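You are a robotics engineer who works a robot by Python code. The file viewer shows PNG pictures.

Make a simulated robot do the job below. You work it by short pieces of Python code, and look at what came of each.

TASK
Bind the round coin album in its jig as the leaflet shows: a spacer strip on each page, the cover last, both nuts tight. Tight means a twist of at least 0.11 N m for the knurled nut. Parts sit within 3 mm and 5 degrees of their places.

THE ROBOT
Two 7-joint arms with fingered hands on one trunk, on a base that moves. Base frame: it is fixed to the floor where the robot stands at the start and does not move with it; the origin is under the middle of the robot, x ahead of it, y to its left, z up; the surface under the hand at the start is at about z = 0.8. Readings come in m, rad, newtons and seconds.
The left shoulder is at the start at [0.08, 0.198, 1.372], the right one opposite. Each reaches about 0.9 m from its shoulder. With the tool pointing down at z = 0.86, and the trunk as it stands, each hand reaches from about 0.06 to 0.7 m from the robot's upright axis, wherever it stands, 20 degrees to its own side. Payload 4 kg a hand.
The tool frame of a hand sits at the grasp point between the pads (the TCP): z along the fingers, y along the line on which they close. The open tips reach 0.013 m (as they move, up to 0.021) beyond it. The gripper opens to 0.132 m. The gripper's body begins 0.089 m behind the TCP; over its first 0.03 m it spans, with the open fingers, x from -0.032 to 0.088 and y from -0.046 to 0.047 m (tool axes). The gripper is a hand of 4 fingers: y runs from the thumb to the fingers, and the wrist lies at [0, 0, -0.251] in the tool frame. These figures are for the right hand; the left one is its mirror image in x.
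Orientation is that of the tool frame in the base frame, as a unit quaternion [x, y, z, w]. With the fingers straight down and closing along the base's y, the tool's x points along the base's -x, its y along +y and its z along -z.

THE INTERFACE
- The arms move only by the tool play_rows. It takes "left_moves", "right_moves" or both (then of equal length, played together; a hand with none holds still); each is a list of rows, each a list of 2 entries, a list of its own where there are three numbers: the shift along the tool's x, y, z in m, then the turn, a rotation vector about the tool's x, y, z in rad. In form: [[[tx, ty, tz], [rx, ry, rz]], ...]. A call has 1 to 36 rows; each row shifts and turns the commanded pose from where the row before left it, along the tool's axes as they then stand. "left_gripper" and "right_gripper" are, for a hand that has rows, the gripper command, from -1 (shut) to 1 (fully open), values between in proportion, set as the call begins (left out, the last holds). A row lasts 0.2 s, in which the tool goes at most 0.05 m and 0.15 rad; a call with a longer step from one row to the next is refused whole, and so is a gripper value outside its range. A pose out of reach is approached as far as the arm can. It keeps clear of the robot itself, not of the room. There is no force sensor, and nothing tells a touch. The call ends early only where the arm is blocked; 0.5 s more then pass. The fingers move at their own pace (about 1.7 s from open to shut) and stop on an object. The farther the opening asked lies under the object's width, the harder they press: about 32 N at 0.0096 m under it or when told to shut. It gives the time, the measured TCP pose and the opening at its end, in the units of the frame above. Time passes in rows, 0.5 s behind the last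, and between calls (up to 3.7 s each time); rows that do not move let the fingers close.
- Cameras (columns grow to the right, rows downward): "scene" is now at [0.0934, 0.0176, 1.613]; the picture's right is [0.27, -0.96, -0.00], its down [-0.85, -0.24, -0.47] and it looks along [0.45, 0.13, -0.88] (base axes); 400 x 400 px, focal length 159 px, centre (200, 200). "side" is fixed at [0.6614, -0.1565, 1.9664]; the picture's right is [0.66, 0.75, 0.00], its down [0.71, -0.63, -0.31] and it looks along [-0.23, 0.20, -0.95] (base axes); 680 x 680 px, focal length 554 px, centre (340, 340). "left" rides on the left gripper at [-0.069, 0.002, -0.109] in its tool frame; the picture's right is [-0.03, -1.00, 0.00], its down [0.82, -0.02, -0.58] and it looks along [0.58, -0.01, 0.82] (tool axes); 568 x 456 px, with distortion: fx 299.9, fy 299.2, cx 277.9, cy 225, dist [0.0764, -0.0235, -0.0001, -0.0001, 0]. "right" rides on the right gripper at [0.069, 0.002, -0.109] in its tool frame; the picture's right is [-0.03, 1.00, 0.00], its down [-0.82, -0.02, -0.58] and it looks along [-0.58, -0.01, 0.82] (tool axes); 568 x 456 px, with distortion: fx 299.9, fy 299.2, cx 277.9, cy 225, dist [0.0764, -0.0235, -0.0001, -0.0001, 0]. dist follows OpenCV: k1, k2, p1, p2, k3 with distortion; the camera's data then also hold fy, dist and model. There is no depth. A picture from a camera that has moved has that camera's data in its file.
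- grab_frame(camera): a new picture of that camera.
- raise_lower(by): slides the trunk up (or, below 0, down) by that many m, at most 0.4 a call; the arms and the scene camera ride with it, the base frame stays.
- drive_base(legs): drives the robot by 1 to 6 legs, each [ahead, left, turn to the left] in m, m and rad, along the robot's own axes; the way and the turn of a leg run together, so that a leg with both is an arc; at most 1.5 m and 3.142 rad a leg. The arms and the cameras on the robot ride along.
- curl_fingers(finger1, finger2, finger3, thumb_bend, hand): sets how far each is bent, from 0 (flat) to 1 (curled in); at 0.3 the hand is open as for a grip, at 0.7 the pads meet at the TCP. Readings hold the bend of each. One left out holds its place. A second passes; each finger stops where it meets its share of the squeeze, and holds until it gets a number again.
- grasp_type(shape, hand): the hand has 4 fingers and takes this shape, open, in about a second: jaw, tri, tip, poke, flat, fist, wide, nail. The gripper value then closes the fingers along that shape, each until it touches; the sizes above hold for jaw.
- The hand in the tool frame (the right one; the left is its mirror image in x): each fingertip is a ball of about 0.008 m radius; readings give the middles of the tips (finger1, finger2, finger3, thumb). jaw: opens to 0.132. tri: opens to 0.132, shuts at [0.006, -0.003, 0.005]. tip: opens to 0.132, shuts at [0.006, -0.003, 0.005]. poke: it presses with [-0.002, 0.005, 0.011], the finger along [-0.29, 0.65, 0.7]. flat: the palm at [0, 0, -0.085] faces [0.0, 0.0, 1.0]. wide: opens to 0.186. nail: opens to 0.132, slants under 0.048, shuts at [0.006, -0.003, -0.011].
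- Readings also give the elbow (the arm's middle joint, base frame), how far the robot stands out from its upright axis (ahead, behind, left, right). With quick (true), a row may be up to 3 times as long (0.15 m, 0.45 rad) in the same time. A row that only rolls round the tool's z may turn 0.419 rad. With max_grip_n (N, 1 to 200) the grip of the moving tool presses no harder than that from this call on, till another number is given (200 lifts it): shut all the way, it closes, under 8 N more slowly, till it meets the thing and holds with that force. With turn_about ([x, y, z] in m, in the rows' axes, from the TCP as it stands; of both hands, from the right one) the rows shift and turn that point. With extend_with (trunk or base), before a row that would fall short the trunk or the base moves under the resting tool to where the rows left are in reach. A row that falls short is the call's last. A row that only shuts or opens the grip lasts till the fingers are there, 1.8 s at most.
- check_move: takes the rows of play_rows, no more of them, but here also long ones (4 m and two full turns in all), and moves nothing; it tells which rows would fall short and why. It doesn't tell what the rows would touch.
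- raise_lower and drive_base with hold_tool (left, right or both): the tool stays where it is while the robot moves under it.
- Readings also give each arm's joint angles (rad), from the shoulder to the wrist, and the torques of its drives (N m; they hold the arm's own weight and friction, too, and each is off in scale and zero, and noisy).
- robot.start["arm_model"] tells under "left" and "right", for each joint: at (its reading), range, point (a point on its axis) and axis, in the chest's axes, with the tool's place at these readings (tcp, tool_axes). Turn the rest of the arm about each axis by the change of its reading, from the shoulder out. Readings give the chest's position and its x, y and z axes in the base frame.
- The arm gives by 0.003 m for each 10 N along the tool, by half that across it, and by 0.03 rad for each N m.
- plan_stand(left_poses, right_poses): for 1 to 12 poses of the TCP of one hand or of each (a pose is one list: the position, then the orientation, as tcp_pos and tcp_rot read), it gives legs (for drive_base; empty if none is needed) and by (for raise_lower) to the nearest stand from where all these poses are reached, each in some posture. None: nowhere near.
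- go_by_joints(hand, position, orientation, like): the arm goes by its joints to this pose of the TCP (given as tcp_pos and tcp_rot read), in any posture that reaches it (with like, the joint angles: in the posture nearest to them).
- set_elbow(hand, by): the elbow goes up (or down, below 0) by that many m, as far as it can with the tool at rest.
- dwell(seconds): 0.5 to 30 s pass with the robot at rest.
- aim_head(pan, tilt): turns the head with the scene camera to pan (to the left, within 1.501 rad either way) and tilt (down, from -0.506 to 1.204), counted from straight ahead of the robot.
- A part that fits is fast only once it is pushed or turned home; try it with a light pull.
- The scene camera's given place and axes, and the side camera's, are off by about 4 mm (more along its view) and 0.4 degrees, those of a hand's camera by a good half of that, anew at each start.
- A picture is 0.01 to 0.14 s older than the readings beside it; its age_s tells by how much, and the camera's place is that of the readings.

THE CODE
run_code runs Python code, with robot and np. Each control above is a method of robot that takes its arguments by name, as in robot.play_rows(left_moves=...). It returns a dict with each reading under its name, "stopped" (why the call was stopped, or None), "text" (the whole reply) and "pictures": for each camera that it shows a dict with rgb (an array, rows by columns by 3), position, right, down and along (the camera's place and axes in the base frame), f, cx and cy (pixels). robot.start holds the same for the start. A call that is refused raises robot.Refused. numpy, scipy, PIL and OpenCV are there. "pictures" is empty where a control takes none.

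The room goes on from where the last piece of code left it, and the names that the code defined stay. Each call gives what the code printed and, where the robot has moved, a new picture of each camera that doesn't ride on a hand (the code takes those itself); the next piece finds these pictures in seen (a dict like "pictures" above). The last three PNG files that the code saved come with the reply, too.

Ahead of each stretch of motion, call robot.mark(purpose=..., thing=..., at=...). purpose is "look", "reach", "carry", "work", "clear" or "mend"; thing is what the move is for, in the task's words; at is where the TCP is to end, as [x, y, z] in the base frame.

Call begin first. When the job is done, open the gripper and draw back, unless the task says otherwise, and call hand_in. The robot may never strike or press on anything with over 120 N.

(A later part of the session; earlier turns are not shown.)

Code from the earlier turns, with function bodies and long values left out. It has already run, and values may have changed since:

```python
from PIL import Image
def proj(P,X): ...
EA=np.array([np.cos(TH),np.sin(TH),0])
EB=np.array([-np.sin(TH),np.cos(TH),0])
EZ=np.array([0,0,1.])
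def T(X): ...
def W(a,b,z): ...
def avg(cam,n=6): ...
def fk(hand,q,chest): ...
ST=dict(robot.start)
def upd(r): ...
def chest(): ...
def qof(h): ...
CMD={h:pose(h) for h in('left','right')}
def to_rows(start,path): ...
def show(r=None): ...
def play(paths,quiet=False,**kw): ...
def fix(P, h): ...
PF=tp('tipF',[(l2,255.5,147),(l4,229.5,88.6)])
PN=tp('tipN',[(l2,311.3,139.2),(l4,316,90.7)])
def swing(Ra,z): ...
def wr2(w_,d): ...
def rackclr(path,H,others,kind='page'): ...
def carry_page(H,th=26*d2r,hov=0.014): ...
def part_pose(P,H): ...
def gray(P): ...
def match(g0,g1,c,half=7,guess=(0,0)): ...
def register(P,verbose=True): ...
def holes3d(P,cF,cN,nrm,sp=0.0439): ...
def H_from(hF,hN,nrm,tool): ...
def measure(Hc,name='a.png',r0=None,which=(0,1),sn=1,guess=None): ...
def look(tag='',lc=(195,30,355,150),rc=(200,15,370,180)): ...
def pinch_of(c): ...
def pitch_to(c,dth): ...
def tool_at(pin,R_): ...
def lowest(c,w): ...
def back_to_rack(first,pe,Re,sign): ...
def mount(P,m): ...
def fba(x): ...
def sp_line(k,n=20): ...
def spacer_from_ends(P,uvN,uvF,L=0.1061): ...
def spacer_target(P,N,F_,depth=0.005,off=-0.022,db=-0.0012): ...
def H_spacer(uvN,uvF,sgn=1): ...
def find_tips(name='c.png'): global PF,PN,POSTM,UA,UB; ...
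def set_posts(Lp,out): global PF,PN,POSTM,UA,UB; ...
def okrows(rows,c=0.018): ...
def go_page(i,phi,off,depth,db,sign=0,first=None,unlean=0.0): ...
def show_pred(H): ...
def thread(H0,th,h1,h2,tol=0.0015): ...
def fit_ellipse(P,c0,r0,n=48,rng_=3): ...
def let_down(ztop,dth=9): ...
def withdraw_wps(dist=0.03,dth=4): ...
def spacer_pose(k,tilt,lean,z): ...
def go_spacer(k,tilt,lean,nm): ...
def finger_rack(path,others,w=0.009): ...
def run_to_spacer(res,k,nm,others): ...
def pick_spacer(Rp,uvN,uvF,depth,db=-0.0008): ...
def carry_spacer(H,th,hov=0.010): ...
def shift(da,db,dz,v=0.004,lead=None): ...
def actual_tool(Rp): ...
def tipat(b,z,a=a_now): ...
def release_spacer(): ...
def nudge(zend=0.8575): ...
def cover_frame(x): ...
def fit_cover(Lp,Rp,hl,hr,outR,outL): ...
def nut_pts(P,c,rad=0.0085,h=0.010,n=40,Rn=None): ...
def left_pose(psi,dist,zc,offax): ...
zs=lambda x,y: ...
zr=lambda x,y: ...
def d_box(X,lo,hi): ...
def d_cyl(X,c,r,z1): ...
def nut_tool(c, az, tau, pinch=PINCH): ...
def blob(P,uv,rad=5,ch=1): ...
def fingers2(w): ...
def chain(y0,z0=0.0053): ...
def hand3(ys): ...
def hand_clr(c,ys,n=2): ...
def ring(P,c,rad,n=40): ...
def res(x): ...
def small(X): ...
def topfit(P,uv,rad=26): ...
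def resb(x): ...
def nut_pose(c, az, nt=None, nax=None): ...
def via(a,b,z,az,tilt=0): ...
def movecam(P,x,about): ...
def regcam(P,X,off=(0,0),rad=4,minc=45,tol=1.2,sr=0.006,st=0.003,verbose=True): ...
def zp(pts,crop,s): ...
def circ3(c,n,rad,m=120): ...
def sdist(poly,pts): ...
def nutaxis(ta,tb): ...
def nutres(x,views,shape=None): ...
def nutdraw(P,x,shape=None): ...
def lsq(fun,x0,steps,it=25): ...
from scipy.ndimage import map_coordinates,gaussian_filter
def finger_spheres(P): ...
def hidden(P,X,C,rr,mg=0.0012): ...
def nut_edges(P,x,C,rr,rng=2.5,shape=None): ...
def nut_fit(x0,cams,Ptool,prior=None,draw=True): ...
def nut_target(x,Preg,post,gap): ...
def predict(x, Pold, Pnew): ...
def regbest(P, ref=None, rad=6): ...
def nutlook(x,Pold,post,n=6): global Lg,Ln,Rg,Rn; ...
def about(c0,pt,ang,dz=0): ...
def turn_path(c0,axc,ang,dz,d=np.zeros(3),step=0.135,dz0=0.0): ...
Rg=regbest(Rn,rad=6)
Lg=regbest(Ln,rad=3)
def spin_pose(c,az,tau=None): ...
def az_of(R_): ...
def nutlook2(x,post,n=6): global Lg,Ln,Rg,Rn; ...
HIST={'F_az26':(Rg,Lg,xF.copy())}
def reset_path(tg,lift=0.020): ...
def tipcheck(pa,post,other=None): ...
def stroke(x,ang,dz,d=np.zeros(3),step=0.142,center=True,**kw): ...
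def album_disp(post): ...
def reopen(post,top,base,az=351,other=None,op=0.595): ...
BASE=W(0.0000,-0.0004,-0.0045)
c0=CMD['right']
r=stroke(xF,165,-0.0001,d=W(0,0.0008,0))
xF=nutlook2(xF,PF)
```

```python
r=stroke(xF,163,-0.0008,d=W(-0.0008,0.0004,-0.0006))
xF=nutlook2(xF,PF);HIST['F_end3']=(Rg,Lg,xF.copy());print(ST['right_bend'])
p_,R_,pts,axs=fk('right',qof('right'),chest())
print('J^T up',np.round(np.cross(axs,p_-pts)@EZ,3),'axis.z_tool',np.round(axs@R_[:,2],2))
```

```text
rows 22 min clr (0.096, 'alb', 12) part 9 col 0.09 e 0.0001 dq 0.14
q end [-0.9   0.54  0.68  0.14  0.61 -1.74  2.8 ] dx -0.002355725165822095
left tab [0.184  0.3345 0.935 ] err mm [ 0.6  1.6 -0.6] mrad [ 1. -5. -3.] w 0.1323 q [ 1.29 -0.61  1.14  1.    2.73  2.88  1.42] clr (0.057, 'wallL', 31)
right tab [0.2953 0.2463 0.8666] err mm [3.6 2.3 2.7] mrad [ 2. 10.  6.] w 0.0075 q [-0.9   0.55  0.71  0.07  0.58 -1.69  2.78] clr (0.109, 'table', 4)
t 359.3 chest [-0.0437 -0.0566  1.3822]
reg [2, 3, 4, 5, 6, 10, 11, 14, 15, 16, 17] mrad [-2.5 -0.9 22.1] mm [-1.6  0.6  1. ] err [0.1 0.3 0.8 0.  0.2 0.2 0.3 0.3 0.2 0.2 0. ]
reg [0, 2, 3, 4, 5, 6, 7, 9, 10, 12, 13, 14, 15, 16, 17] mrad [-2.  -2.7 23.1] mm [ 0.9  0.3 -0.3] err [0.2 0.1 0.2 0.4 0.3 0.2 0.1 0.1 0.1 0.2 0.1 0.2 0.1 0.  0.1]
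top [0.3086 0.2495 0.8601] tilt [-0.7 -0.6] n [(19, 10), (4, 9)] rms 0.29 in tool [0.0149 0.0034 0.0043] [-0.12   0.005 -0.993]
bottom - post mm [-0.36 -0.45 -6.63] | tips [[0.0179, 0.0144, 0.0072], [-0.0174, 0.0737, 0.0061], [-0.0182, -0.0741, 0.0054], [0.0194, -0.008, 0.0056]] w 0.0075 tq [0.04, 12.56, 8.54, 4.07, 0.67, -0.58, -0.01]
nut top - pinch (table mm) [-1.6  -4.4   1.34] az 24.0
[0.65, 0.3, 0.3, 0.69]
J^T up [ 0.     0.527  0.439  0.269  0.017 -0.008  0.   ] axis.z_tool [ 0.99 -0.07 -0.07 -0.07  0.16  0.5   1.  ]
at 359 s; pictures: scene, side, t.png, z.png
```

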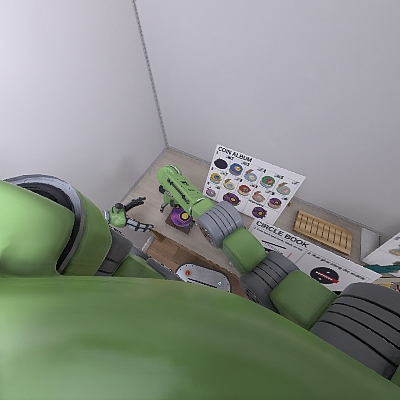

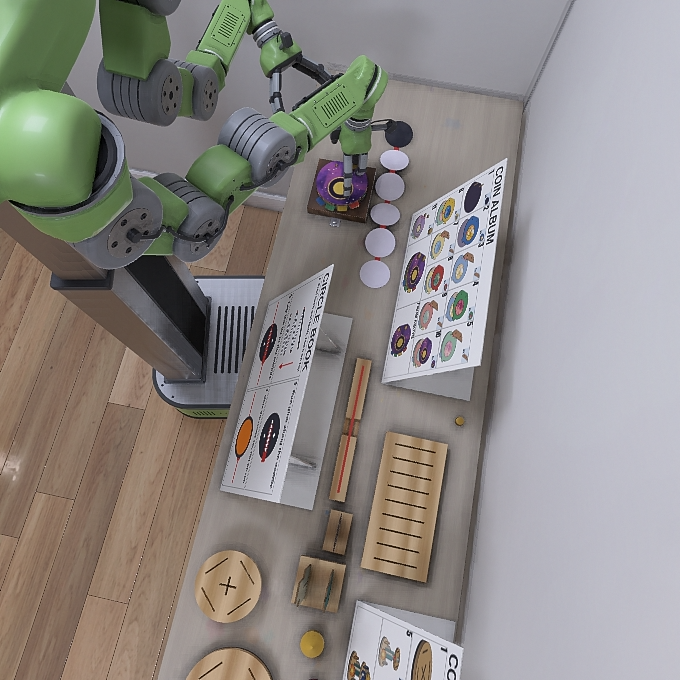

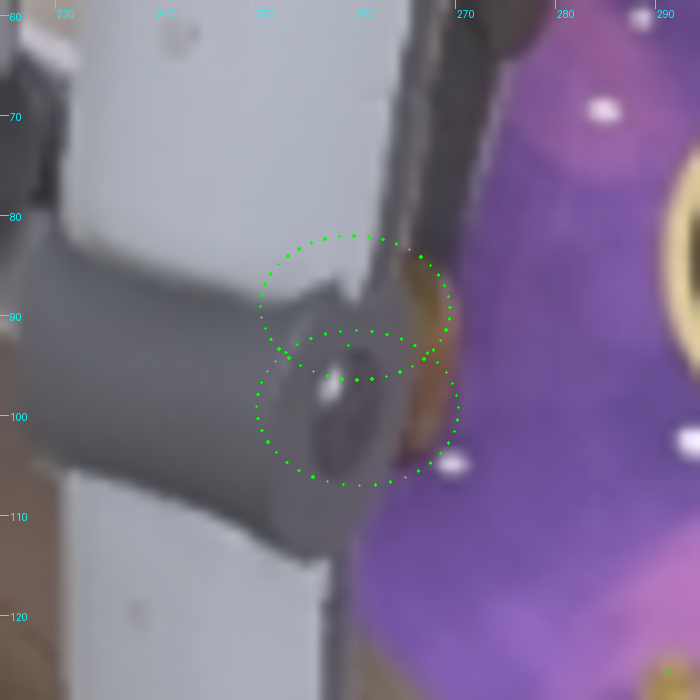

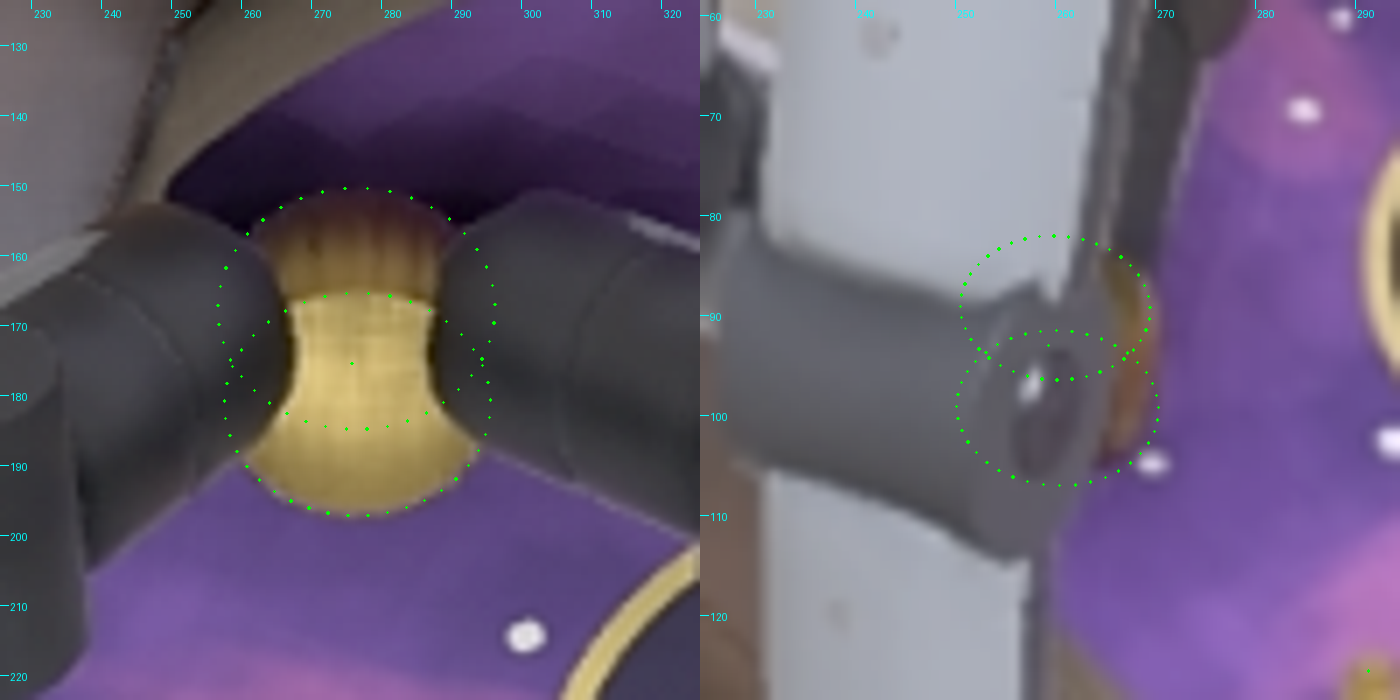

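```python
BASE=W(-0.0003,0.0000,-0.0030)
xF=reopen(PF,0.8601,BASE,other=PN);HIST['F_start4']=(Rg,Lg,xF.copy())
```

```text
[0.61, 0.3, 0.3, 0.59] 0.0342 [1.61, 16.11, 11.84, 6.3, 0.19, -0.12, -0.06]
reg [0, 2, 3, 4, 5, 6, 7, 9, 10, 12, 14, 15, 16, 17] mrad [-1.1 -4.3 23.5] mm [ 0.9  0.5 -0.2] err [0.2 0.1 0.1 0.1 0.2 0.1 0.1 0.2 0.1 0.5 0.  0.1 0.1 0.3]
album disp [ 0.1 -1.1  0. ]
clear of nut, other, cover (mm) [ 2.1 13.8  1.5]
left tab [0.1839 0.3345 0.9351] err mm [ 0.4  1.6 -0.5] mrad [-1. -4. -2.] w 0.1323 q [ 1.29 -0.62  1.15  1.    2.73  2.88  1.42] clr (0.057, 'wallL', 31)
right tab [0.2955 0.253  0.8647] err mm [4.  1.3 0.3] mrad [5. 3. 3.] w 0.0371 q [-0.89  0.55  0.27  0.75  0.74 -1.95 -2.81] clr (0.107, 'table', 4)
t 365.8 chest [-0.0421 -0.0567  1.3798]
reg [0, 1, 2, 3, 4, 5, 6, 9, 10, 11, 12, 17] mrad [-5.8 -0.3 23.2] mm [-1.  -0.7  2.1] err [0.4 0.5 0.1 0.1 0.6 0.1 0.3 0.6 0.1 0.1 0.6 0.1]
reg [1, 2, 3, 4, 5, 6, 7, 10, 11, 12, 14, 15, 17] mrad [-1.1 -2.9 22.8] mm [ 1.   0.3 -0.5] err [0.1 0.  0.1 0.1 0.2 0.1 0.  0.2 0.2 0.2 0.1 0.1 0.3]
top [0.3089 0.2497 0.8604] tilt [ 0.1 -0.3] n [(39, 13), (42, 21)] rms 0.26 in tool [0.0168 0.0021 0.0025] [-0.11   0.005 -0.994]
bottom - post mm [-0.13 -0.25 -6.33] | tips [[0.0176, 0.0259, 0.0047], [-0.0174, 0.0737, 0.0061], [-0.0182, -0.0741, 0.0054], [0.0191, -0.0262, 0.0052]] w 0.0371 tq [0.82, 15.52, 11.69, 6.99, 0.12, -0.04, -0.01]
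nut top - pinch (table mm) [-1.43 -1.95  2.94] az 352.2
at 366 s; pictures: scene, side, t.png, z.png
```

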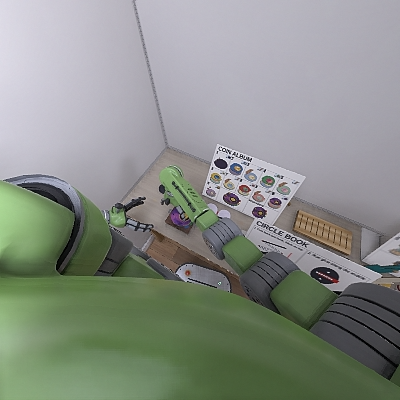

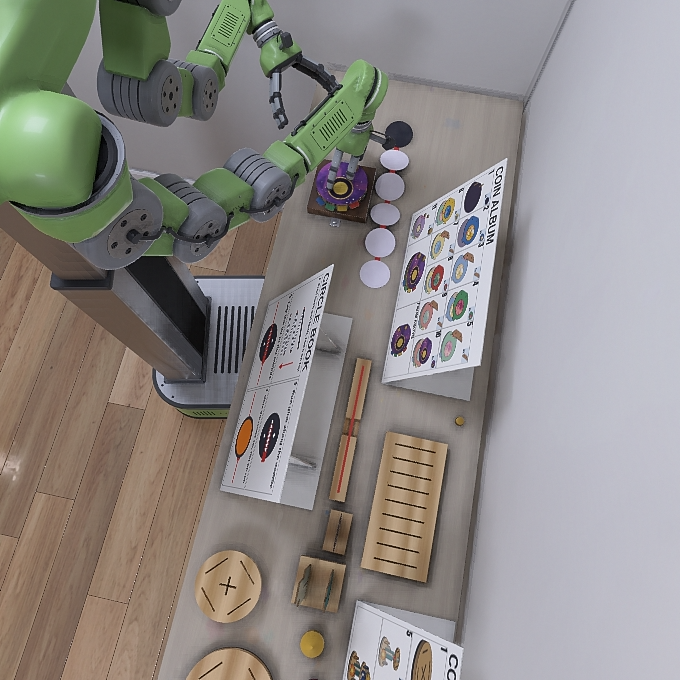

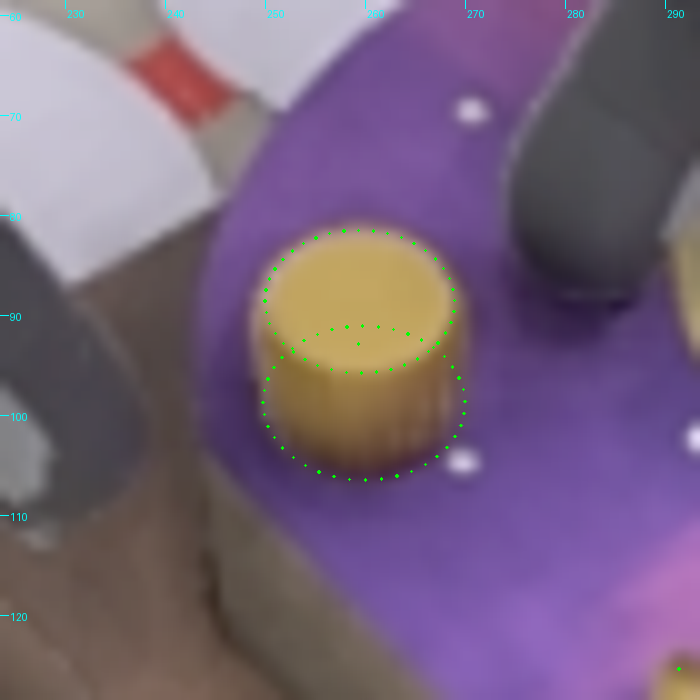

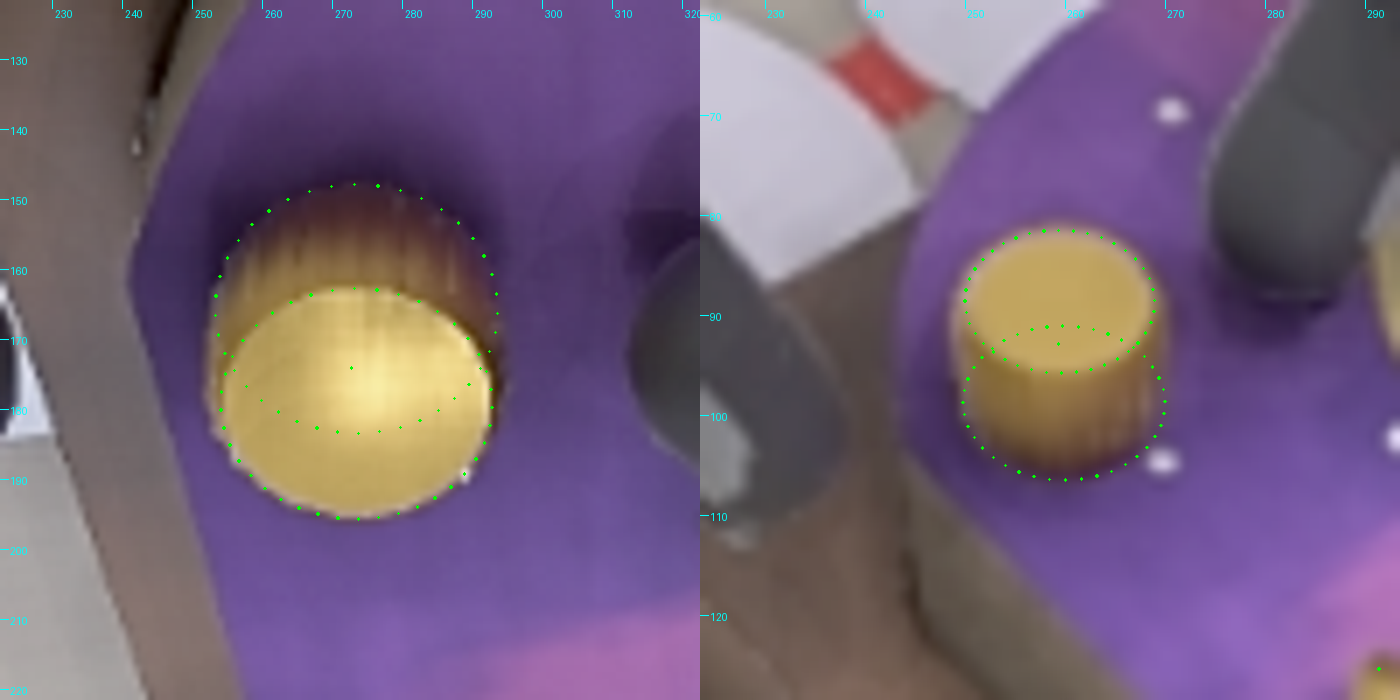

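```python
def topmap(P,x,half=0.009,n=90,frame_=None):
    e1,e2=(EA,EB) if frame_ is None else frame_
    s=np.linspace(-half,half,n);X=x[:3]+s[None,:,None]*e1-s[:,None,None]*e2;uv=proj(P,X)
    return map_coordinates(P['rgb'].astype(float).sum(2)/3,[uv[...,1],uv[...,0]],order=3)
def sidemap(P,x,n=360,m=24):
    az=np.arctan2((P['position']-x[:3])@EB,(P['position']-x[:3])@EA);an=az+np.radians(np.linspace(-70,70,n));zz=np.linspace(0.0012,0.0098,m)
    X=x[:3]+0.00885*(np.cos(an)[None,:,None]*EA+np.sin(an)[None,:,None]*EB)-zz[:,None,None]*EZ;uv=proj(P,X)
    return map_coordinates(P['rgb'].astype(float).sum(2)/3,[uv[...,1],uv[...,0]],order=3)
def hp(a,s=8,g=8): return np.clip(128+g*(a-gaussian_filter(a,s)),0,255)
ims=[];sd_=[]
for k in('F_start2','F_start3','F_start4','F_mid3'):
    P,L_,x=HIST[k];ims.append(hp(topmap(P,x),5,14));sd_.append(hp(sidemap(P,x),12,10))
A=np.hstack(ims);B=np.vstack(sd_)
Image.fromarray(np.vstack([A,B]).astype(np.uint8)).resize((360*4,(90+96)*4),Image.BICUBIC).save('z.png')
```

```text
at 366 s; pictures: z.png
```

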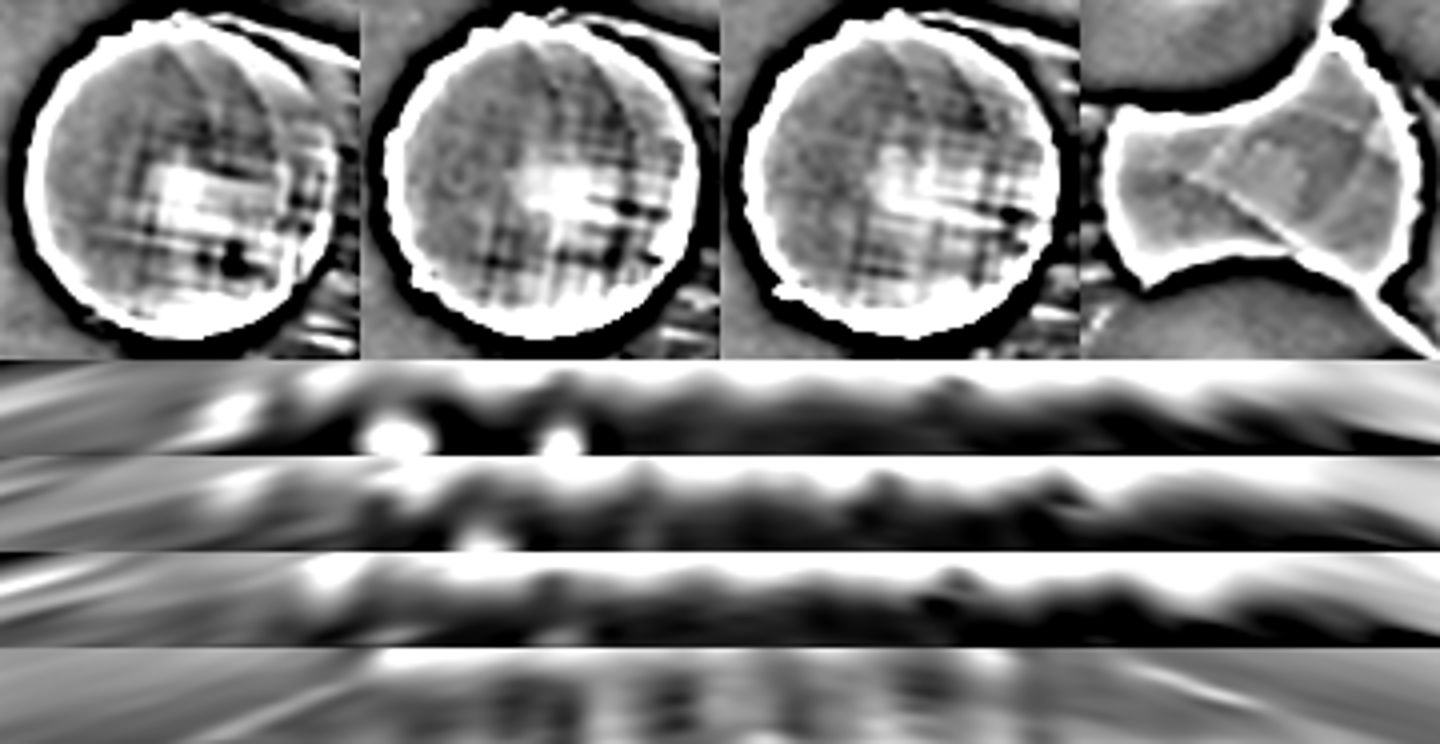

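```python
c0=CMD['right']
r=play({'right':[(c0[0]+W(-0.0007,0,0.0008),c0[1])]},quiet=True,max_grip_n=20)
robot.mark(purpose='work',thing='knurled nut',at=[float(x) for x in CMD['right'][0]])
r=upd(robot.curl_fingers(finger1=0.71,thumb_bend=0.71,hand='right'));show(r)
print(ST['right_bend'])
xF=nutlook2(xF,PF);HIST['F_grip4']=(Rg,Lg,xF.copy())
```

```text
left tab [0.1838 0.335  0.9348] err mm [ 0.3  2.1 -0.8] mrad [ 1. -5. -3.] w 0.1323 q [ 1.29 -0.62  1.15  1.    2.73  2.88  1.42] clr (0.057, 'wallL', 31)
right tab [0.2958 0.255  0.8677] err mm [5.  3.3 2.5] mrad [11.  5.  0.] w 0.0059 q [-0.9   0.55  0.28  0.76  0.75 -1.96 -2.81] clr (0.111, 'table', 4)
t 367.6 chest [-0.0416 -0.0563  1.3813]
[0.64, 0.3, 0.3, 0.72]
reg [0, 1, 9, 10, 11, 12] mrad [-2.   1.  32.5] mm [-1.8  1.6  0.9] err [0.2 0.1 0.7 0.2 0.2 0.5]
reg [2, 3, 4, 5, 6, 7, 10, 11, 12, 14, 15, 17] mrad [ 5.2  1.3 34.9] mm [ 0.4  0.8 -1.4] err [0.1 0.3 0.2 0.1 0.1 0.2 0.2 0.3 0.2 0.1 0.1 0. ]
top [0.3093 0.2496 0.8598] tilt [-0.7 -0.2] n [(14, 18), (5, 15)] rms 0.38 in tool [0.0194 0.0054 0.006 ] [-0.119 -0.008 -0.993]
bottom - post mm [ 0.39 -0.38 -6.86] | tips [[0.018, 0.017, 0.0069], [-0.0174, 0.0737, 0.0061], [-0.0182, -0.0741, 0.0054], [0.0184, -0.0046, 0.0037]] w 0.0059 tq [2.02, 12.25, 8.96, 4.97, -0.3, -1.27, 0.05]
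nut top - pinch (table mm) [ 0.37 -5.45 -0.91] az 353.0
at 368 s; pictures: scene, side, t.png, z.png
```

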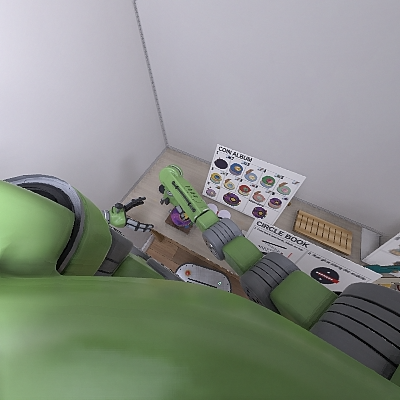

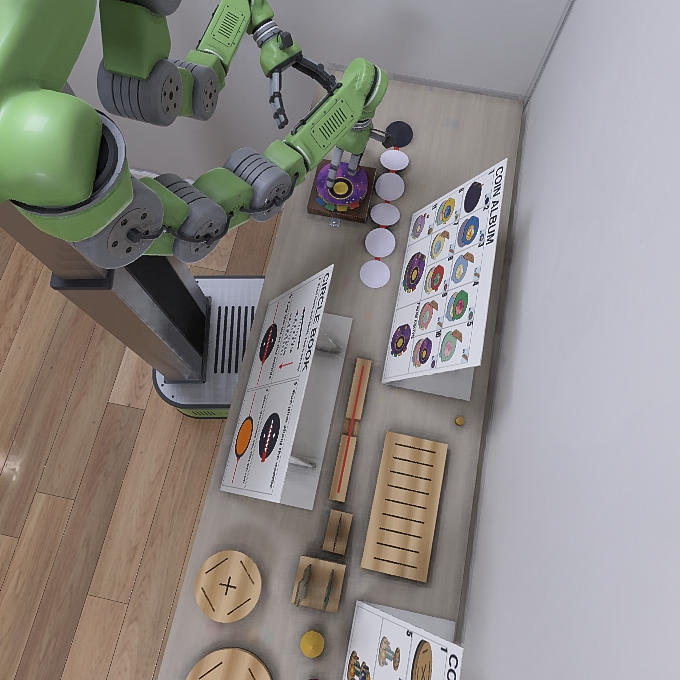

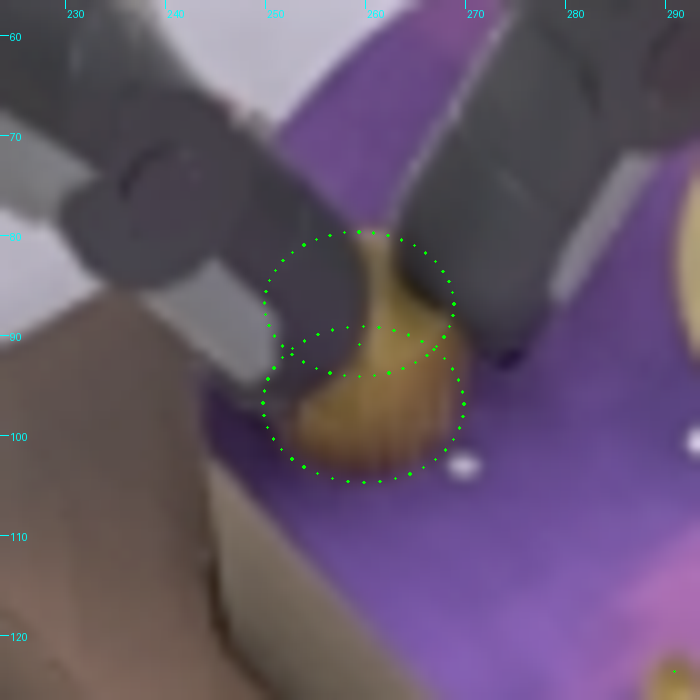

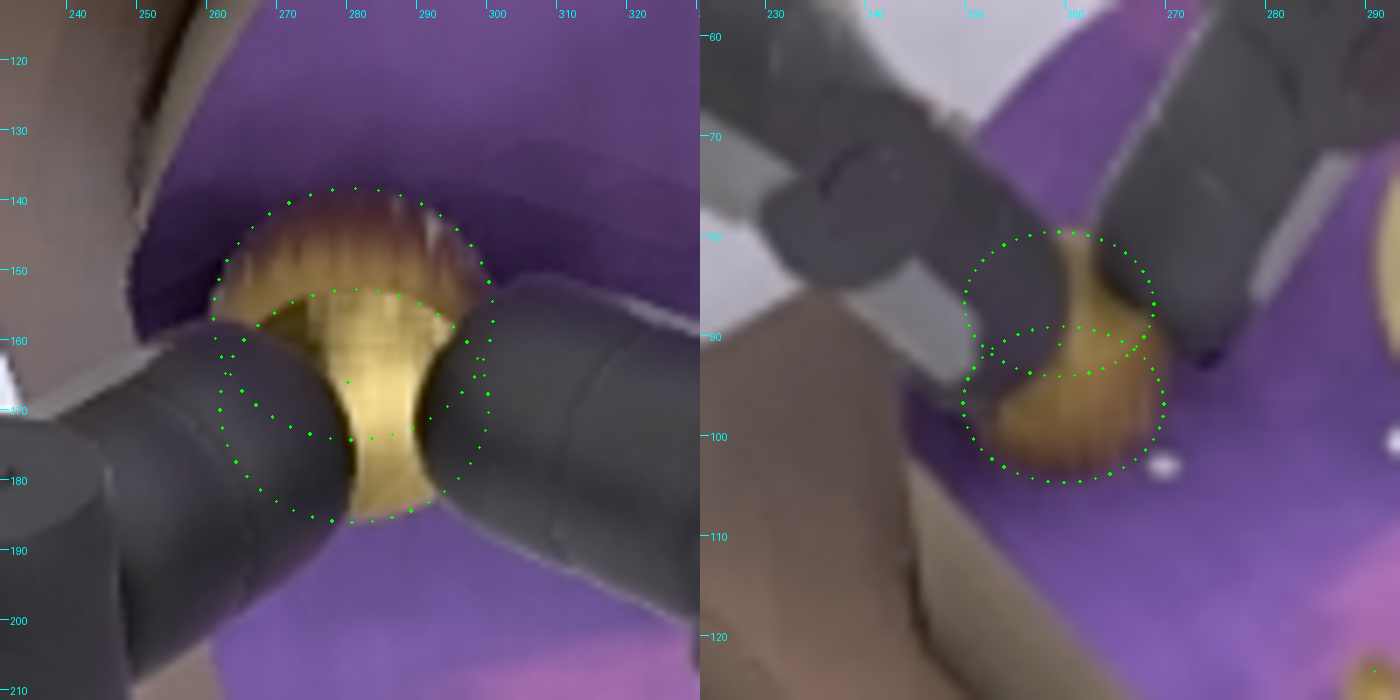

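```python
robot.mark(purpose='mend',thing='knurled nut',at=[float(x) for x in CMD['right'][0]])
r=upd(robot.curl_fingers(finger1=0.60,thumb_bend=0.615,hand='right'));print(ST['right_bend'],ST['right_grip_width'])
c0=CMD['right']
r=play({'right':[(c0[0]+W(0,0,-0.0012),c0[1])]},max_grip_n=14)
xF=nutlook2(np.r_[PF[:2],0.8603,0,0],PF);HIST['F_start4b']=(Rg,Lg,xF.copy());print(ST['right_bend'])
```

```text
[0.6, 0.3, 0.3, 0.61] 0.0332
left tab [0.1839 0.3344 0.9351] err mm [ 0.5  1.5 -0.5] mrad [-2. -5. -3.] w 0.1323 q [ 1.29 -0.62  1.15  1.    2.73  2.88  1.42] clr (0.058, 'wallL', 31)
right tab [0.2954 0.2514 0.8654] err mm [ 4.7 -0.3  1.4] mrad [7. 4. 0.] w 0.0327 q [-0.89  0.55  0.27  0.76  0.74 -1.96 -2.81] clr (0.108, 'table', 4)
t 369.5 chest [-0.0409 -0.0579  1.3811]
reg [0, 1, 9, 10, 11, 12] mrad [-2.7  0.7 34.1] mm [-2.4  0.2  1.6] err [0.3 0.1 0.8 0.2 0.3 0.5]
reg [1, 2, 3, 4, 5, 6, 7, 10, 11, 12, 14, 15, 16, 17] mrad [-1.5 -1.8 37.4] mm [ 0.   0.4 -0.5] err [0.1 0.1 0.2 0.2 0.3 0.  0.1 0.1 0.3 0.3 0.1 0.1 0.1 0.2]
top [0.3093 0.2497 0.8603] tilt [ 0.2 -0.2] n [(40, 9), (41, 20)] rms 0.26 in tool [0.0186 0.0015 0.0031] [-0.108 -0.001 -0.994]
bottom - post mm [ 0.25 -0.27 -6.39] | tips [[0.0174, 0.0254, 0.0049], [-0.0174, 0.0737, 0.0061], [-0.0182, -0.0741, 0.0054], [0.0179, -0.0226, 0.0047]] w 0.0327 tq [1.32, 15.77, 11.64, 6.67, 0.09, 0.04, -0.07]
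nut top - pinch (table mm) [ 0.36 -1.55  2.14] az 352.8
[0.6, 0.3, 0.3, 0.61]
at 370 s; pictures: scene, side, t.png, z.png
```

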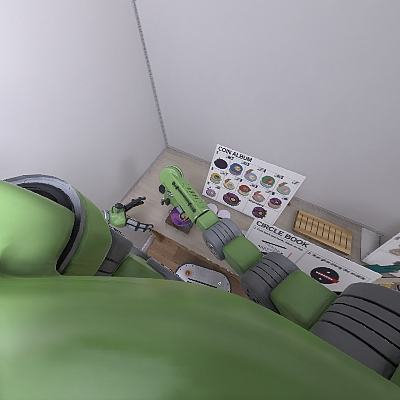

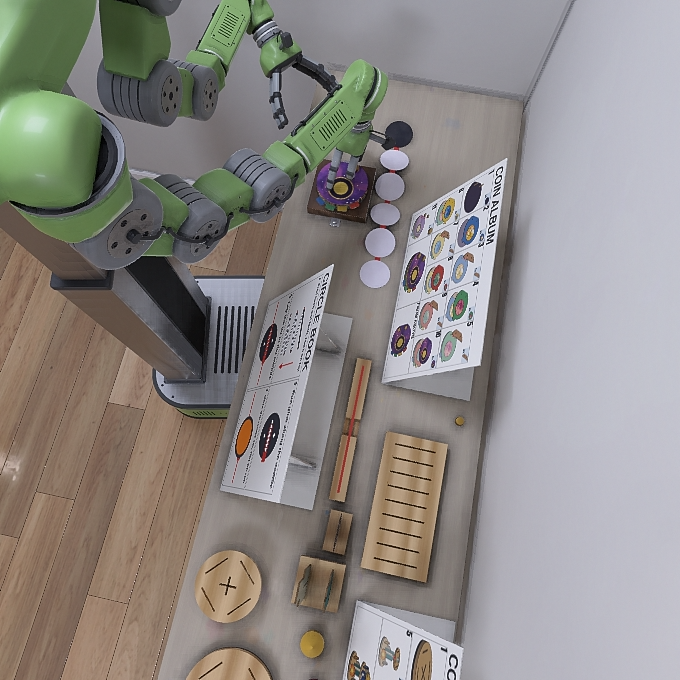

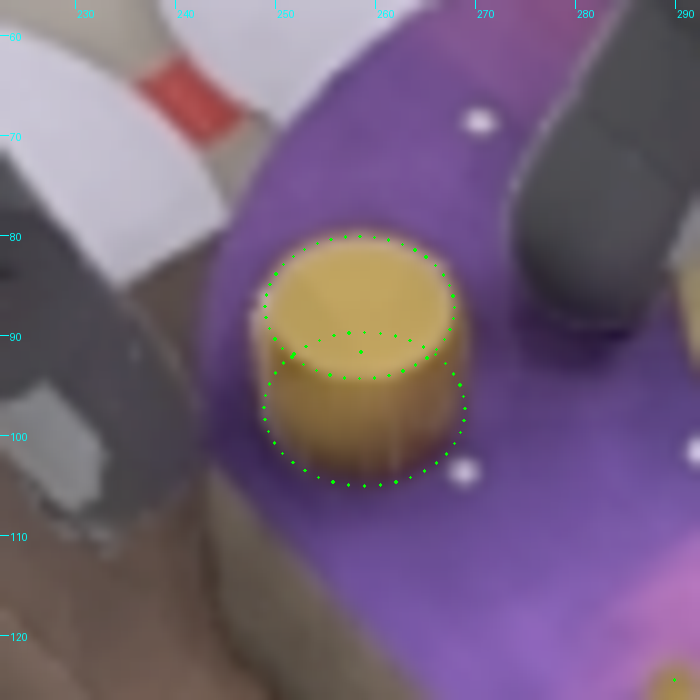

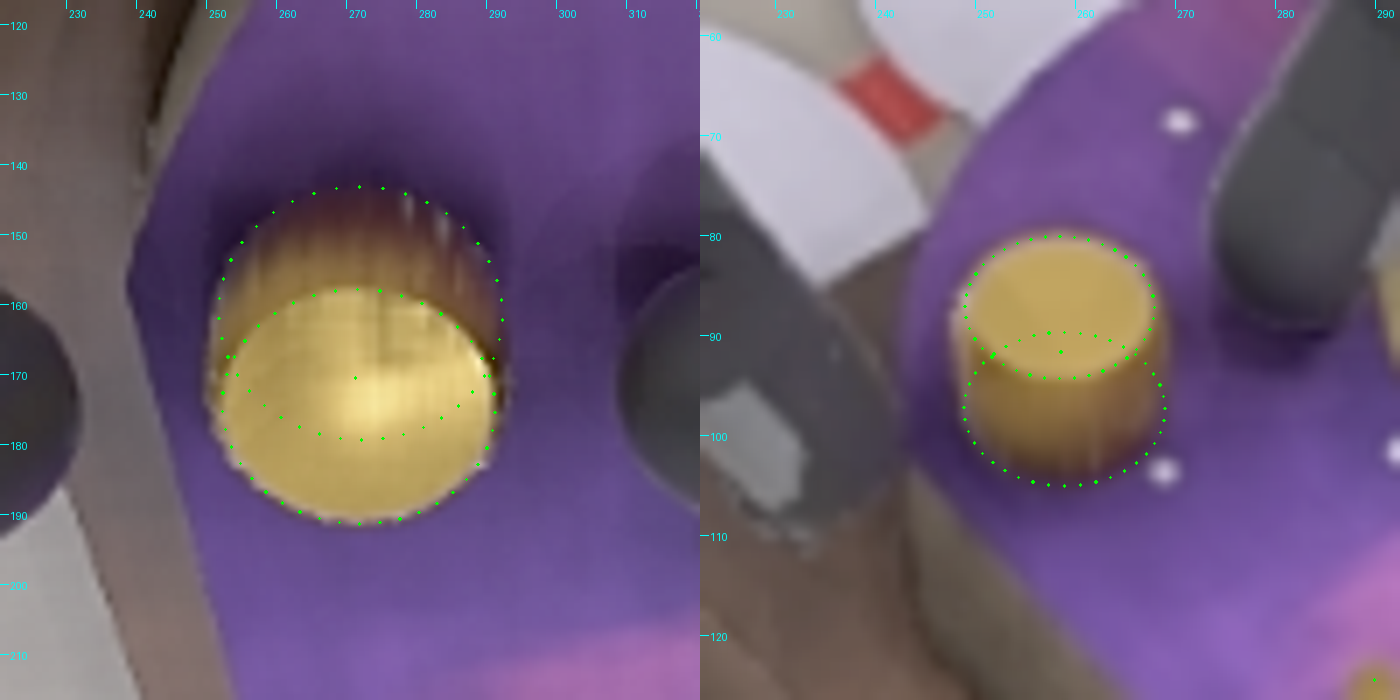

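```python
robot.mark(purpose='work',thing='knurled nut',at=[float(x) for x in CMD['right'][0]])
r=upd(robot.curl_fingers(finger1=0.71,thumb_bend=0.682,hand='right'));show(r)
print(ST['right_bend'])
xF=nutlook2(xF,PF);HIST['F_grip4b']=(Rg,Lg,xF.copy())
```

```text
left tab [0.1838 0.3341 0.9352] err mm [ 0.4  1.2 -0.4] mrad [-2. -5. -3.] w 0.1323 q [ 1.29 -0.62  1.15  1.    2.73  2.88  1.42] clr (0.059, 'wallL', 31)
right tab [0.2975 0.2512 0.8645] err mm [ 6.8 -0.5  0.5] mrad [7. 4. 0.] w 0.0091 q [-0.89  0.55  0.27  0.76  0.74 -1.96 -2.81] clr (0.108, 'table', 4)
t 370.8 chest [-0.0411 -0.0585  1.3811]
[0.68, 0.3, 0.3, 0.68]
reg [0, 1, 9, 10, 11, 12] mrad [-2.6  0.7 27.2] mm [-3.3  1.1  1.1] err [0.2 0.1 0.7 0.2 0.2 0.6]
reg [2, 3, 4, 5, 6, 7, 10, 11, 12, 15, 17] mrad [-0.7 -1.8 30.9] mm [-0.4  0.2 -0.3] err [0.  0.1 0.3 0.3 0.3 0.2 0.1 0.2 0.3 0.2 0.2]
top [0.3094 0.2498 0.8603] tilt [-0.2 -0.6] n [(20, 14), (20, 12)] rms 0.24 in tool [0.0186 0.0003 0.003 ] [-0.111  0.008 -0.994]
bottom - post mm [ 0.35 -0.14 -6.43] | tips [[0.0187, 0.0122, 0.0054], [-0.0174, 0.0737, 0.0061], [-0.0182, -0.0741, 0.0054], [0.0181, -0.0123, 0.0052]] w 0.0091 tq [0.79, 16.02, 11.96, 7.31, 0.3, 0.32, -0.05]
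nut top - pinch (table mm) [ 0.48 -0.38  2.28] az 352.4
at 371 s; pictures: scene, side, t.png, z.png
```

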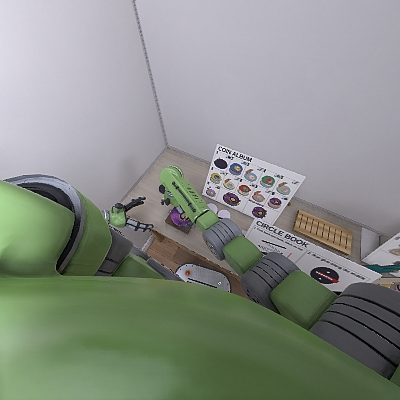

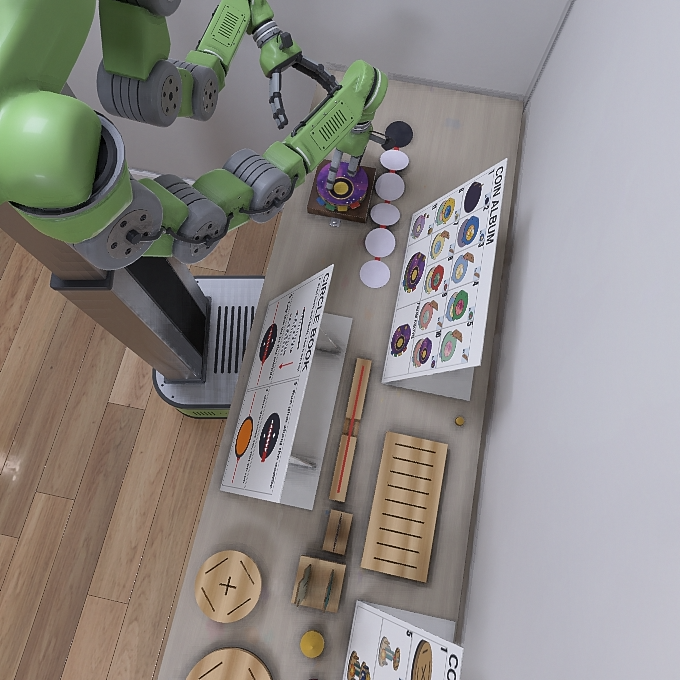

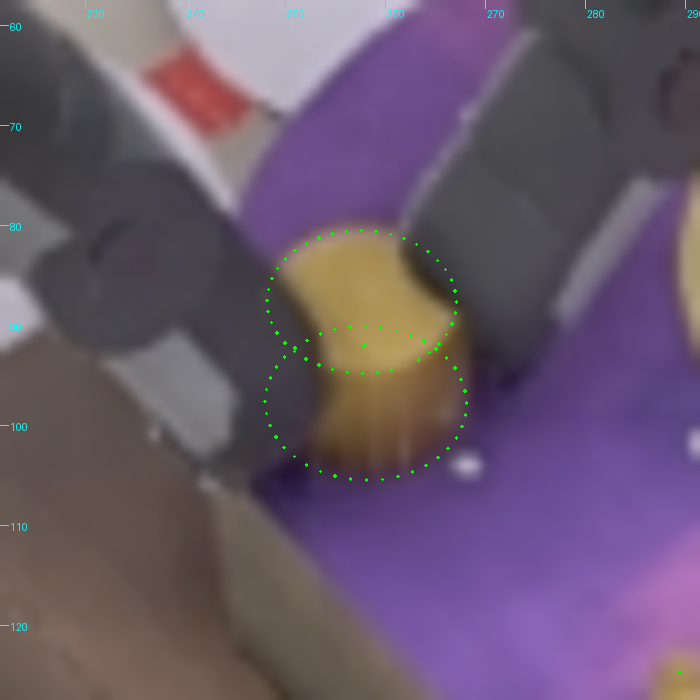

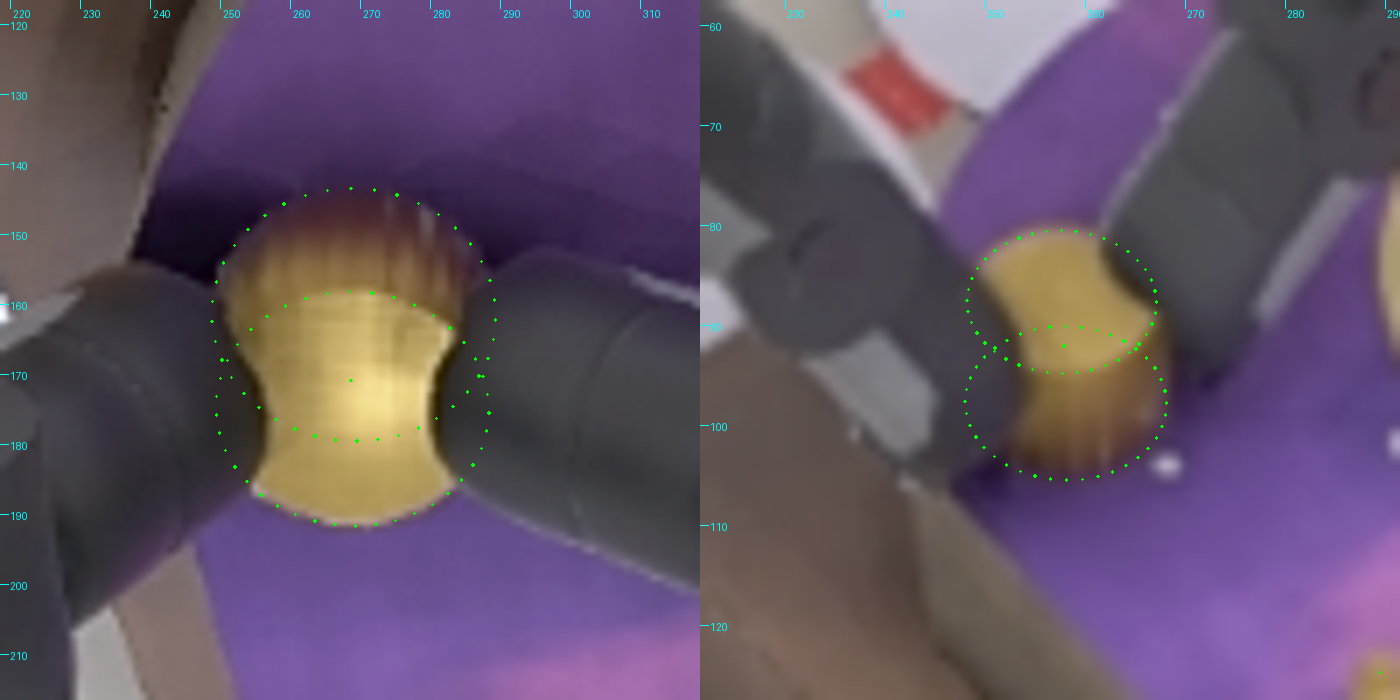

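```python
r=stroke(xF,135,-0.0003,d=W(-0.0006,-0.0005,-0.0008))
xF=nutlook2(xF,PF);HIST['F_4a']=(Rg,Lg,xF.copy());print(ST['right_bend'])
```

```text
rows 18 min clr (0.094, 'alb', 8) part 9 col 0.091 e 0.0001 dq 0.14
q end [-0.93  0.42  0.46  0.69  0.49 -1.77 -0.51] dx 0.0005366569272121785
left tab [0.1837 0.3343 0.9351] err mm [ 0.3  1.4 -0.5] mrad [-2. -5. -3.] w 0.1323 q [ 1.29 -0.62  1.15  1.    2.73  2.88  1.42] clr (0.058, 'wallL', 31)
right tab [0.3256 0.2594 0.8651] err mm [3.2 1.3 2.2] mrad [ 1. -5. 10.] w 0.0078 q [-0.92  0.42  0.5   0.65  0.48 -1.76 -0.51] clr (0.093, 'alb', 8)
t 374.9 chest [-0.0413 -0.0584  1.3811]
reg [0, 1, 2, 6, 7, 9, 10, 11, 12] mrad [ 1.7  0.9 15.3] mm [-0.3  1.1  2.7] err [0.3 0.3 0.2 0.1 0.2 0.5 0.3 0.3 1. ]
reg [0, 2, 3, 4, 5, 6, 7, 9, 10, 11, 12, 13, 15, 17] mrad [-0.9 -2.7 11. ] mm [ 0.9  0.9 -0.1] err [0.  0.2 0.2 0.2 0.2 0.2 0.1 0.1 0.2 0.1 0.2 0.2 0.  0.4]
top [0.3089 0.2502 0.8604] tilt [ 0.2 -1. ] n [(19, 15), (3, 8)] rms 0.31 in tool [0.02   0.0008 0.0037] [-0.112 -0.014 -0.994]
bottom - post mm [-0.22  0.4  -6.31] | tips [[0.0179, 0.0128, 0.0055], [-0.0174, 0.0737, 0.0061], [-0.0182, -0.0741, 0.0054], [0.0204, -0.0111, 0.0073]] w 0.0078 tq [0.75, 12.75, 10.07, 5.87, 0.2, -0.21, -0.09]
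nut top - pinch (table mm) [-1.97 -0.5   1.36] az 216.5
[0.68, 0.3, 0.3, 0.7]
at 375 s; pictures: scene, side, t.png, z.png
```

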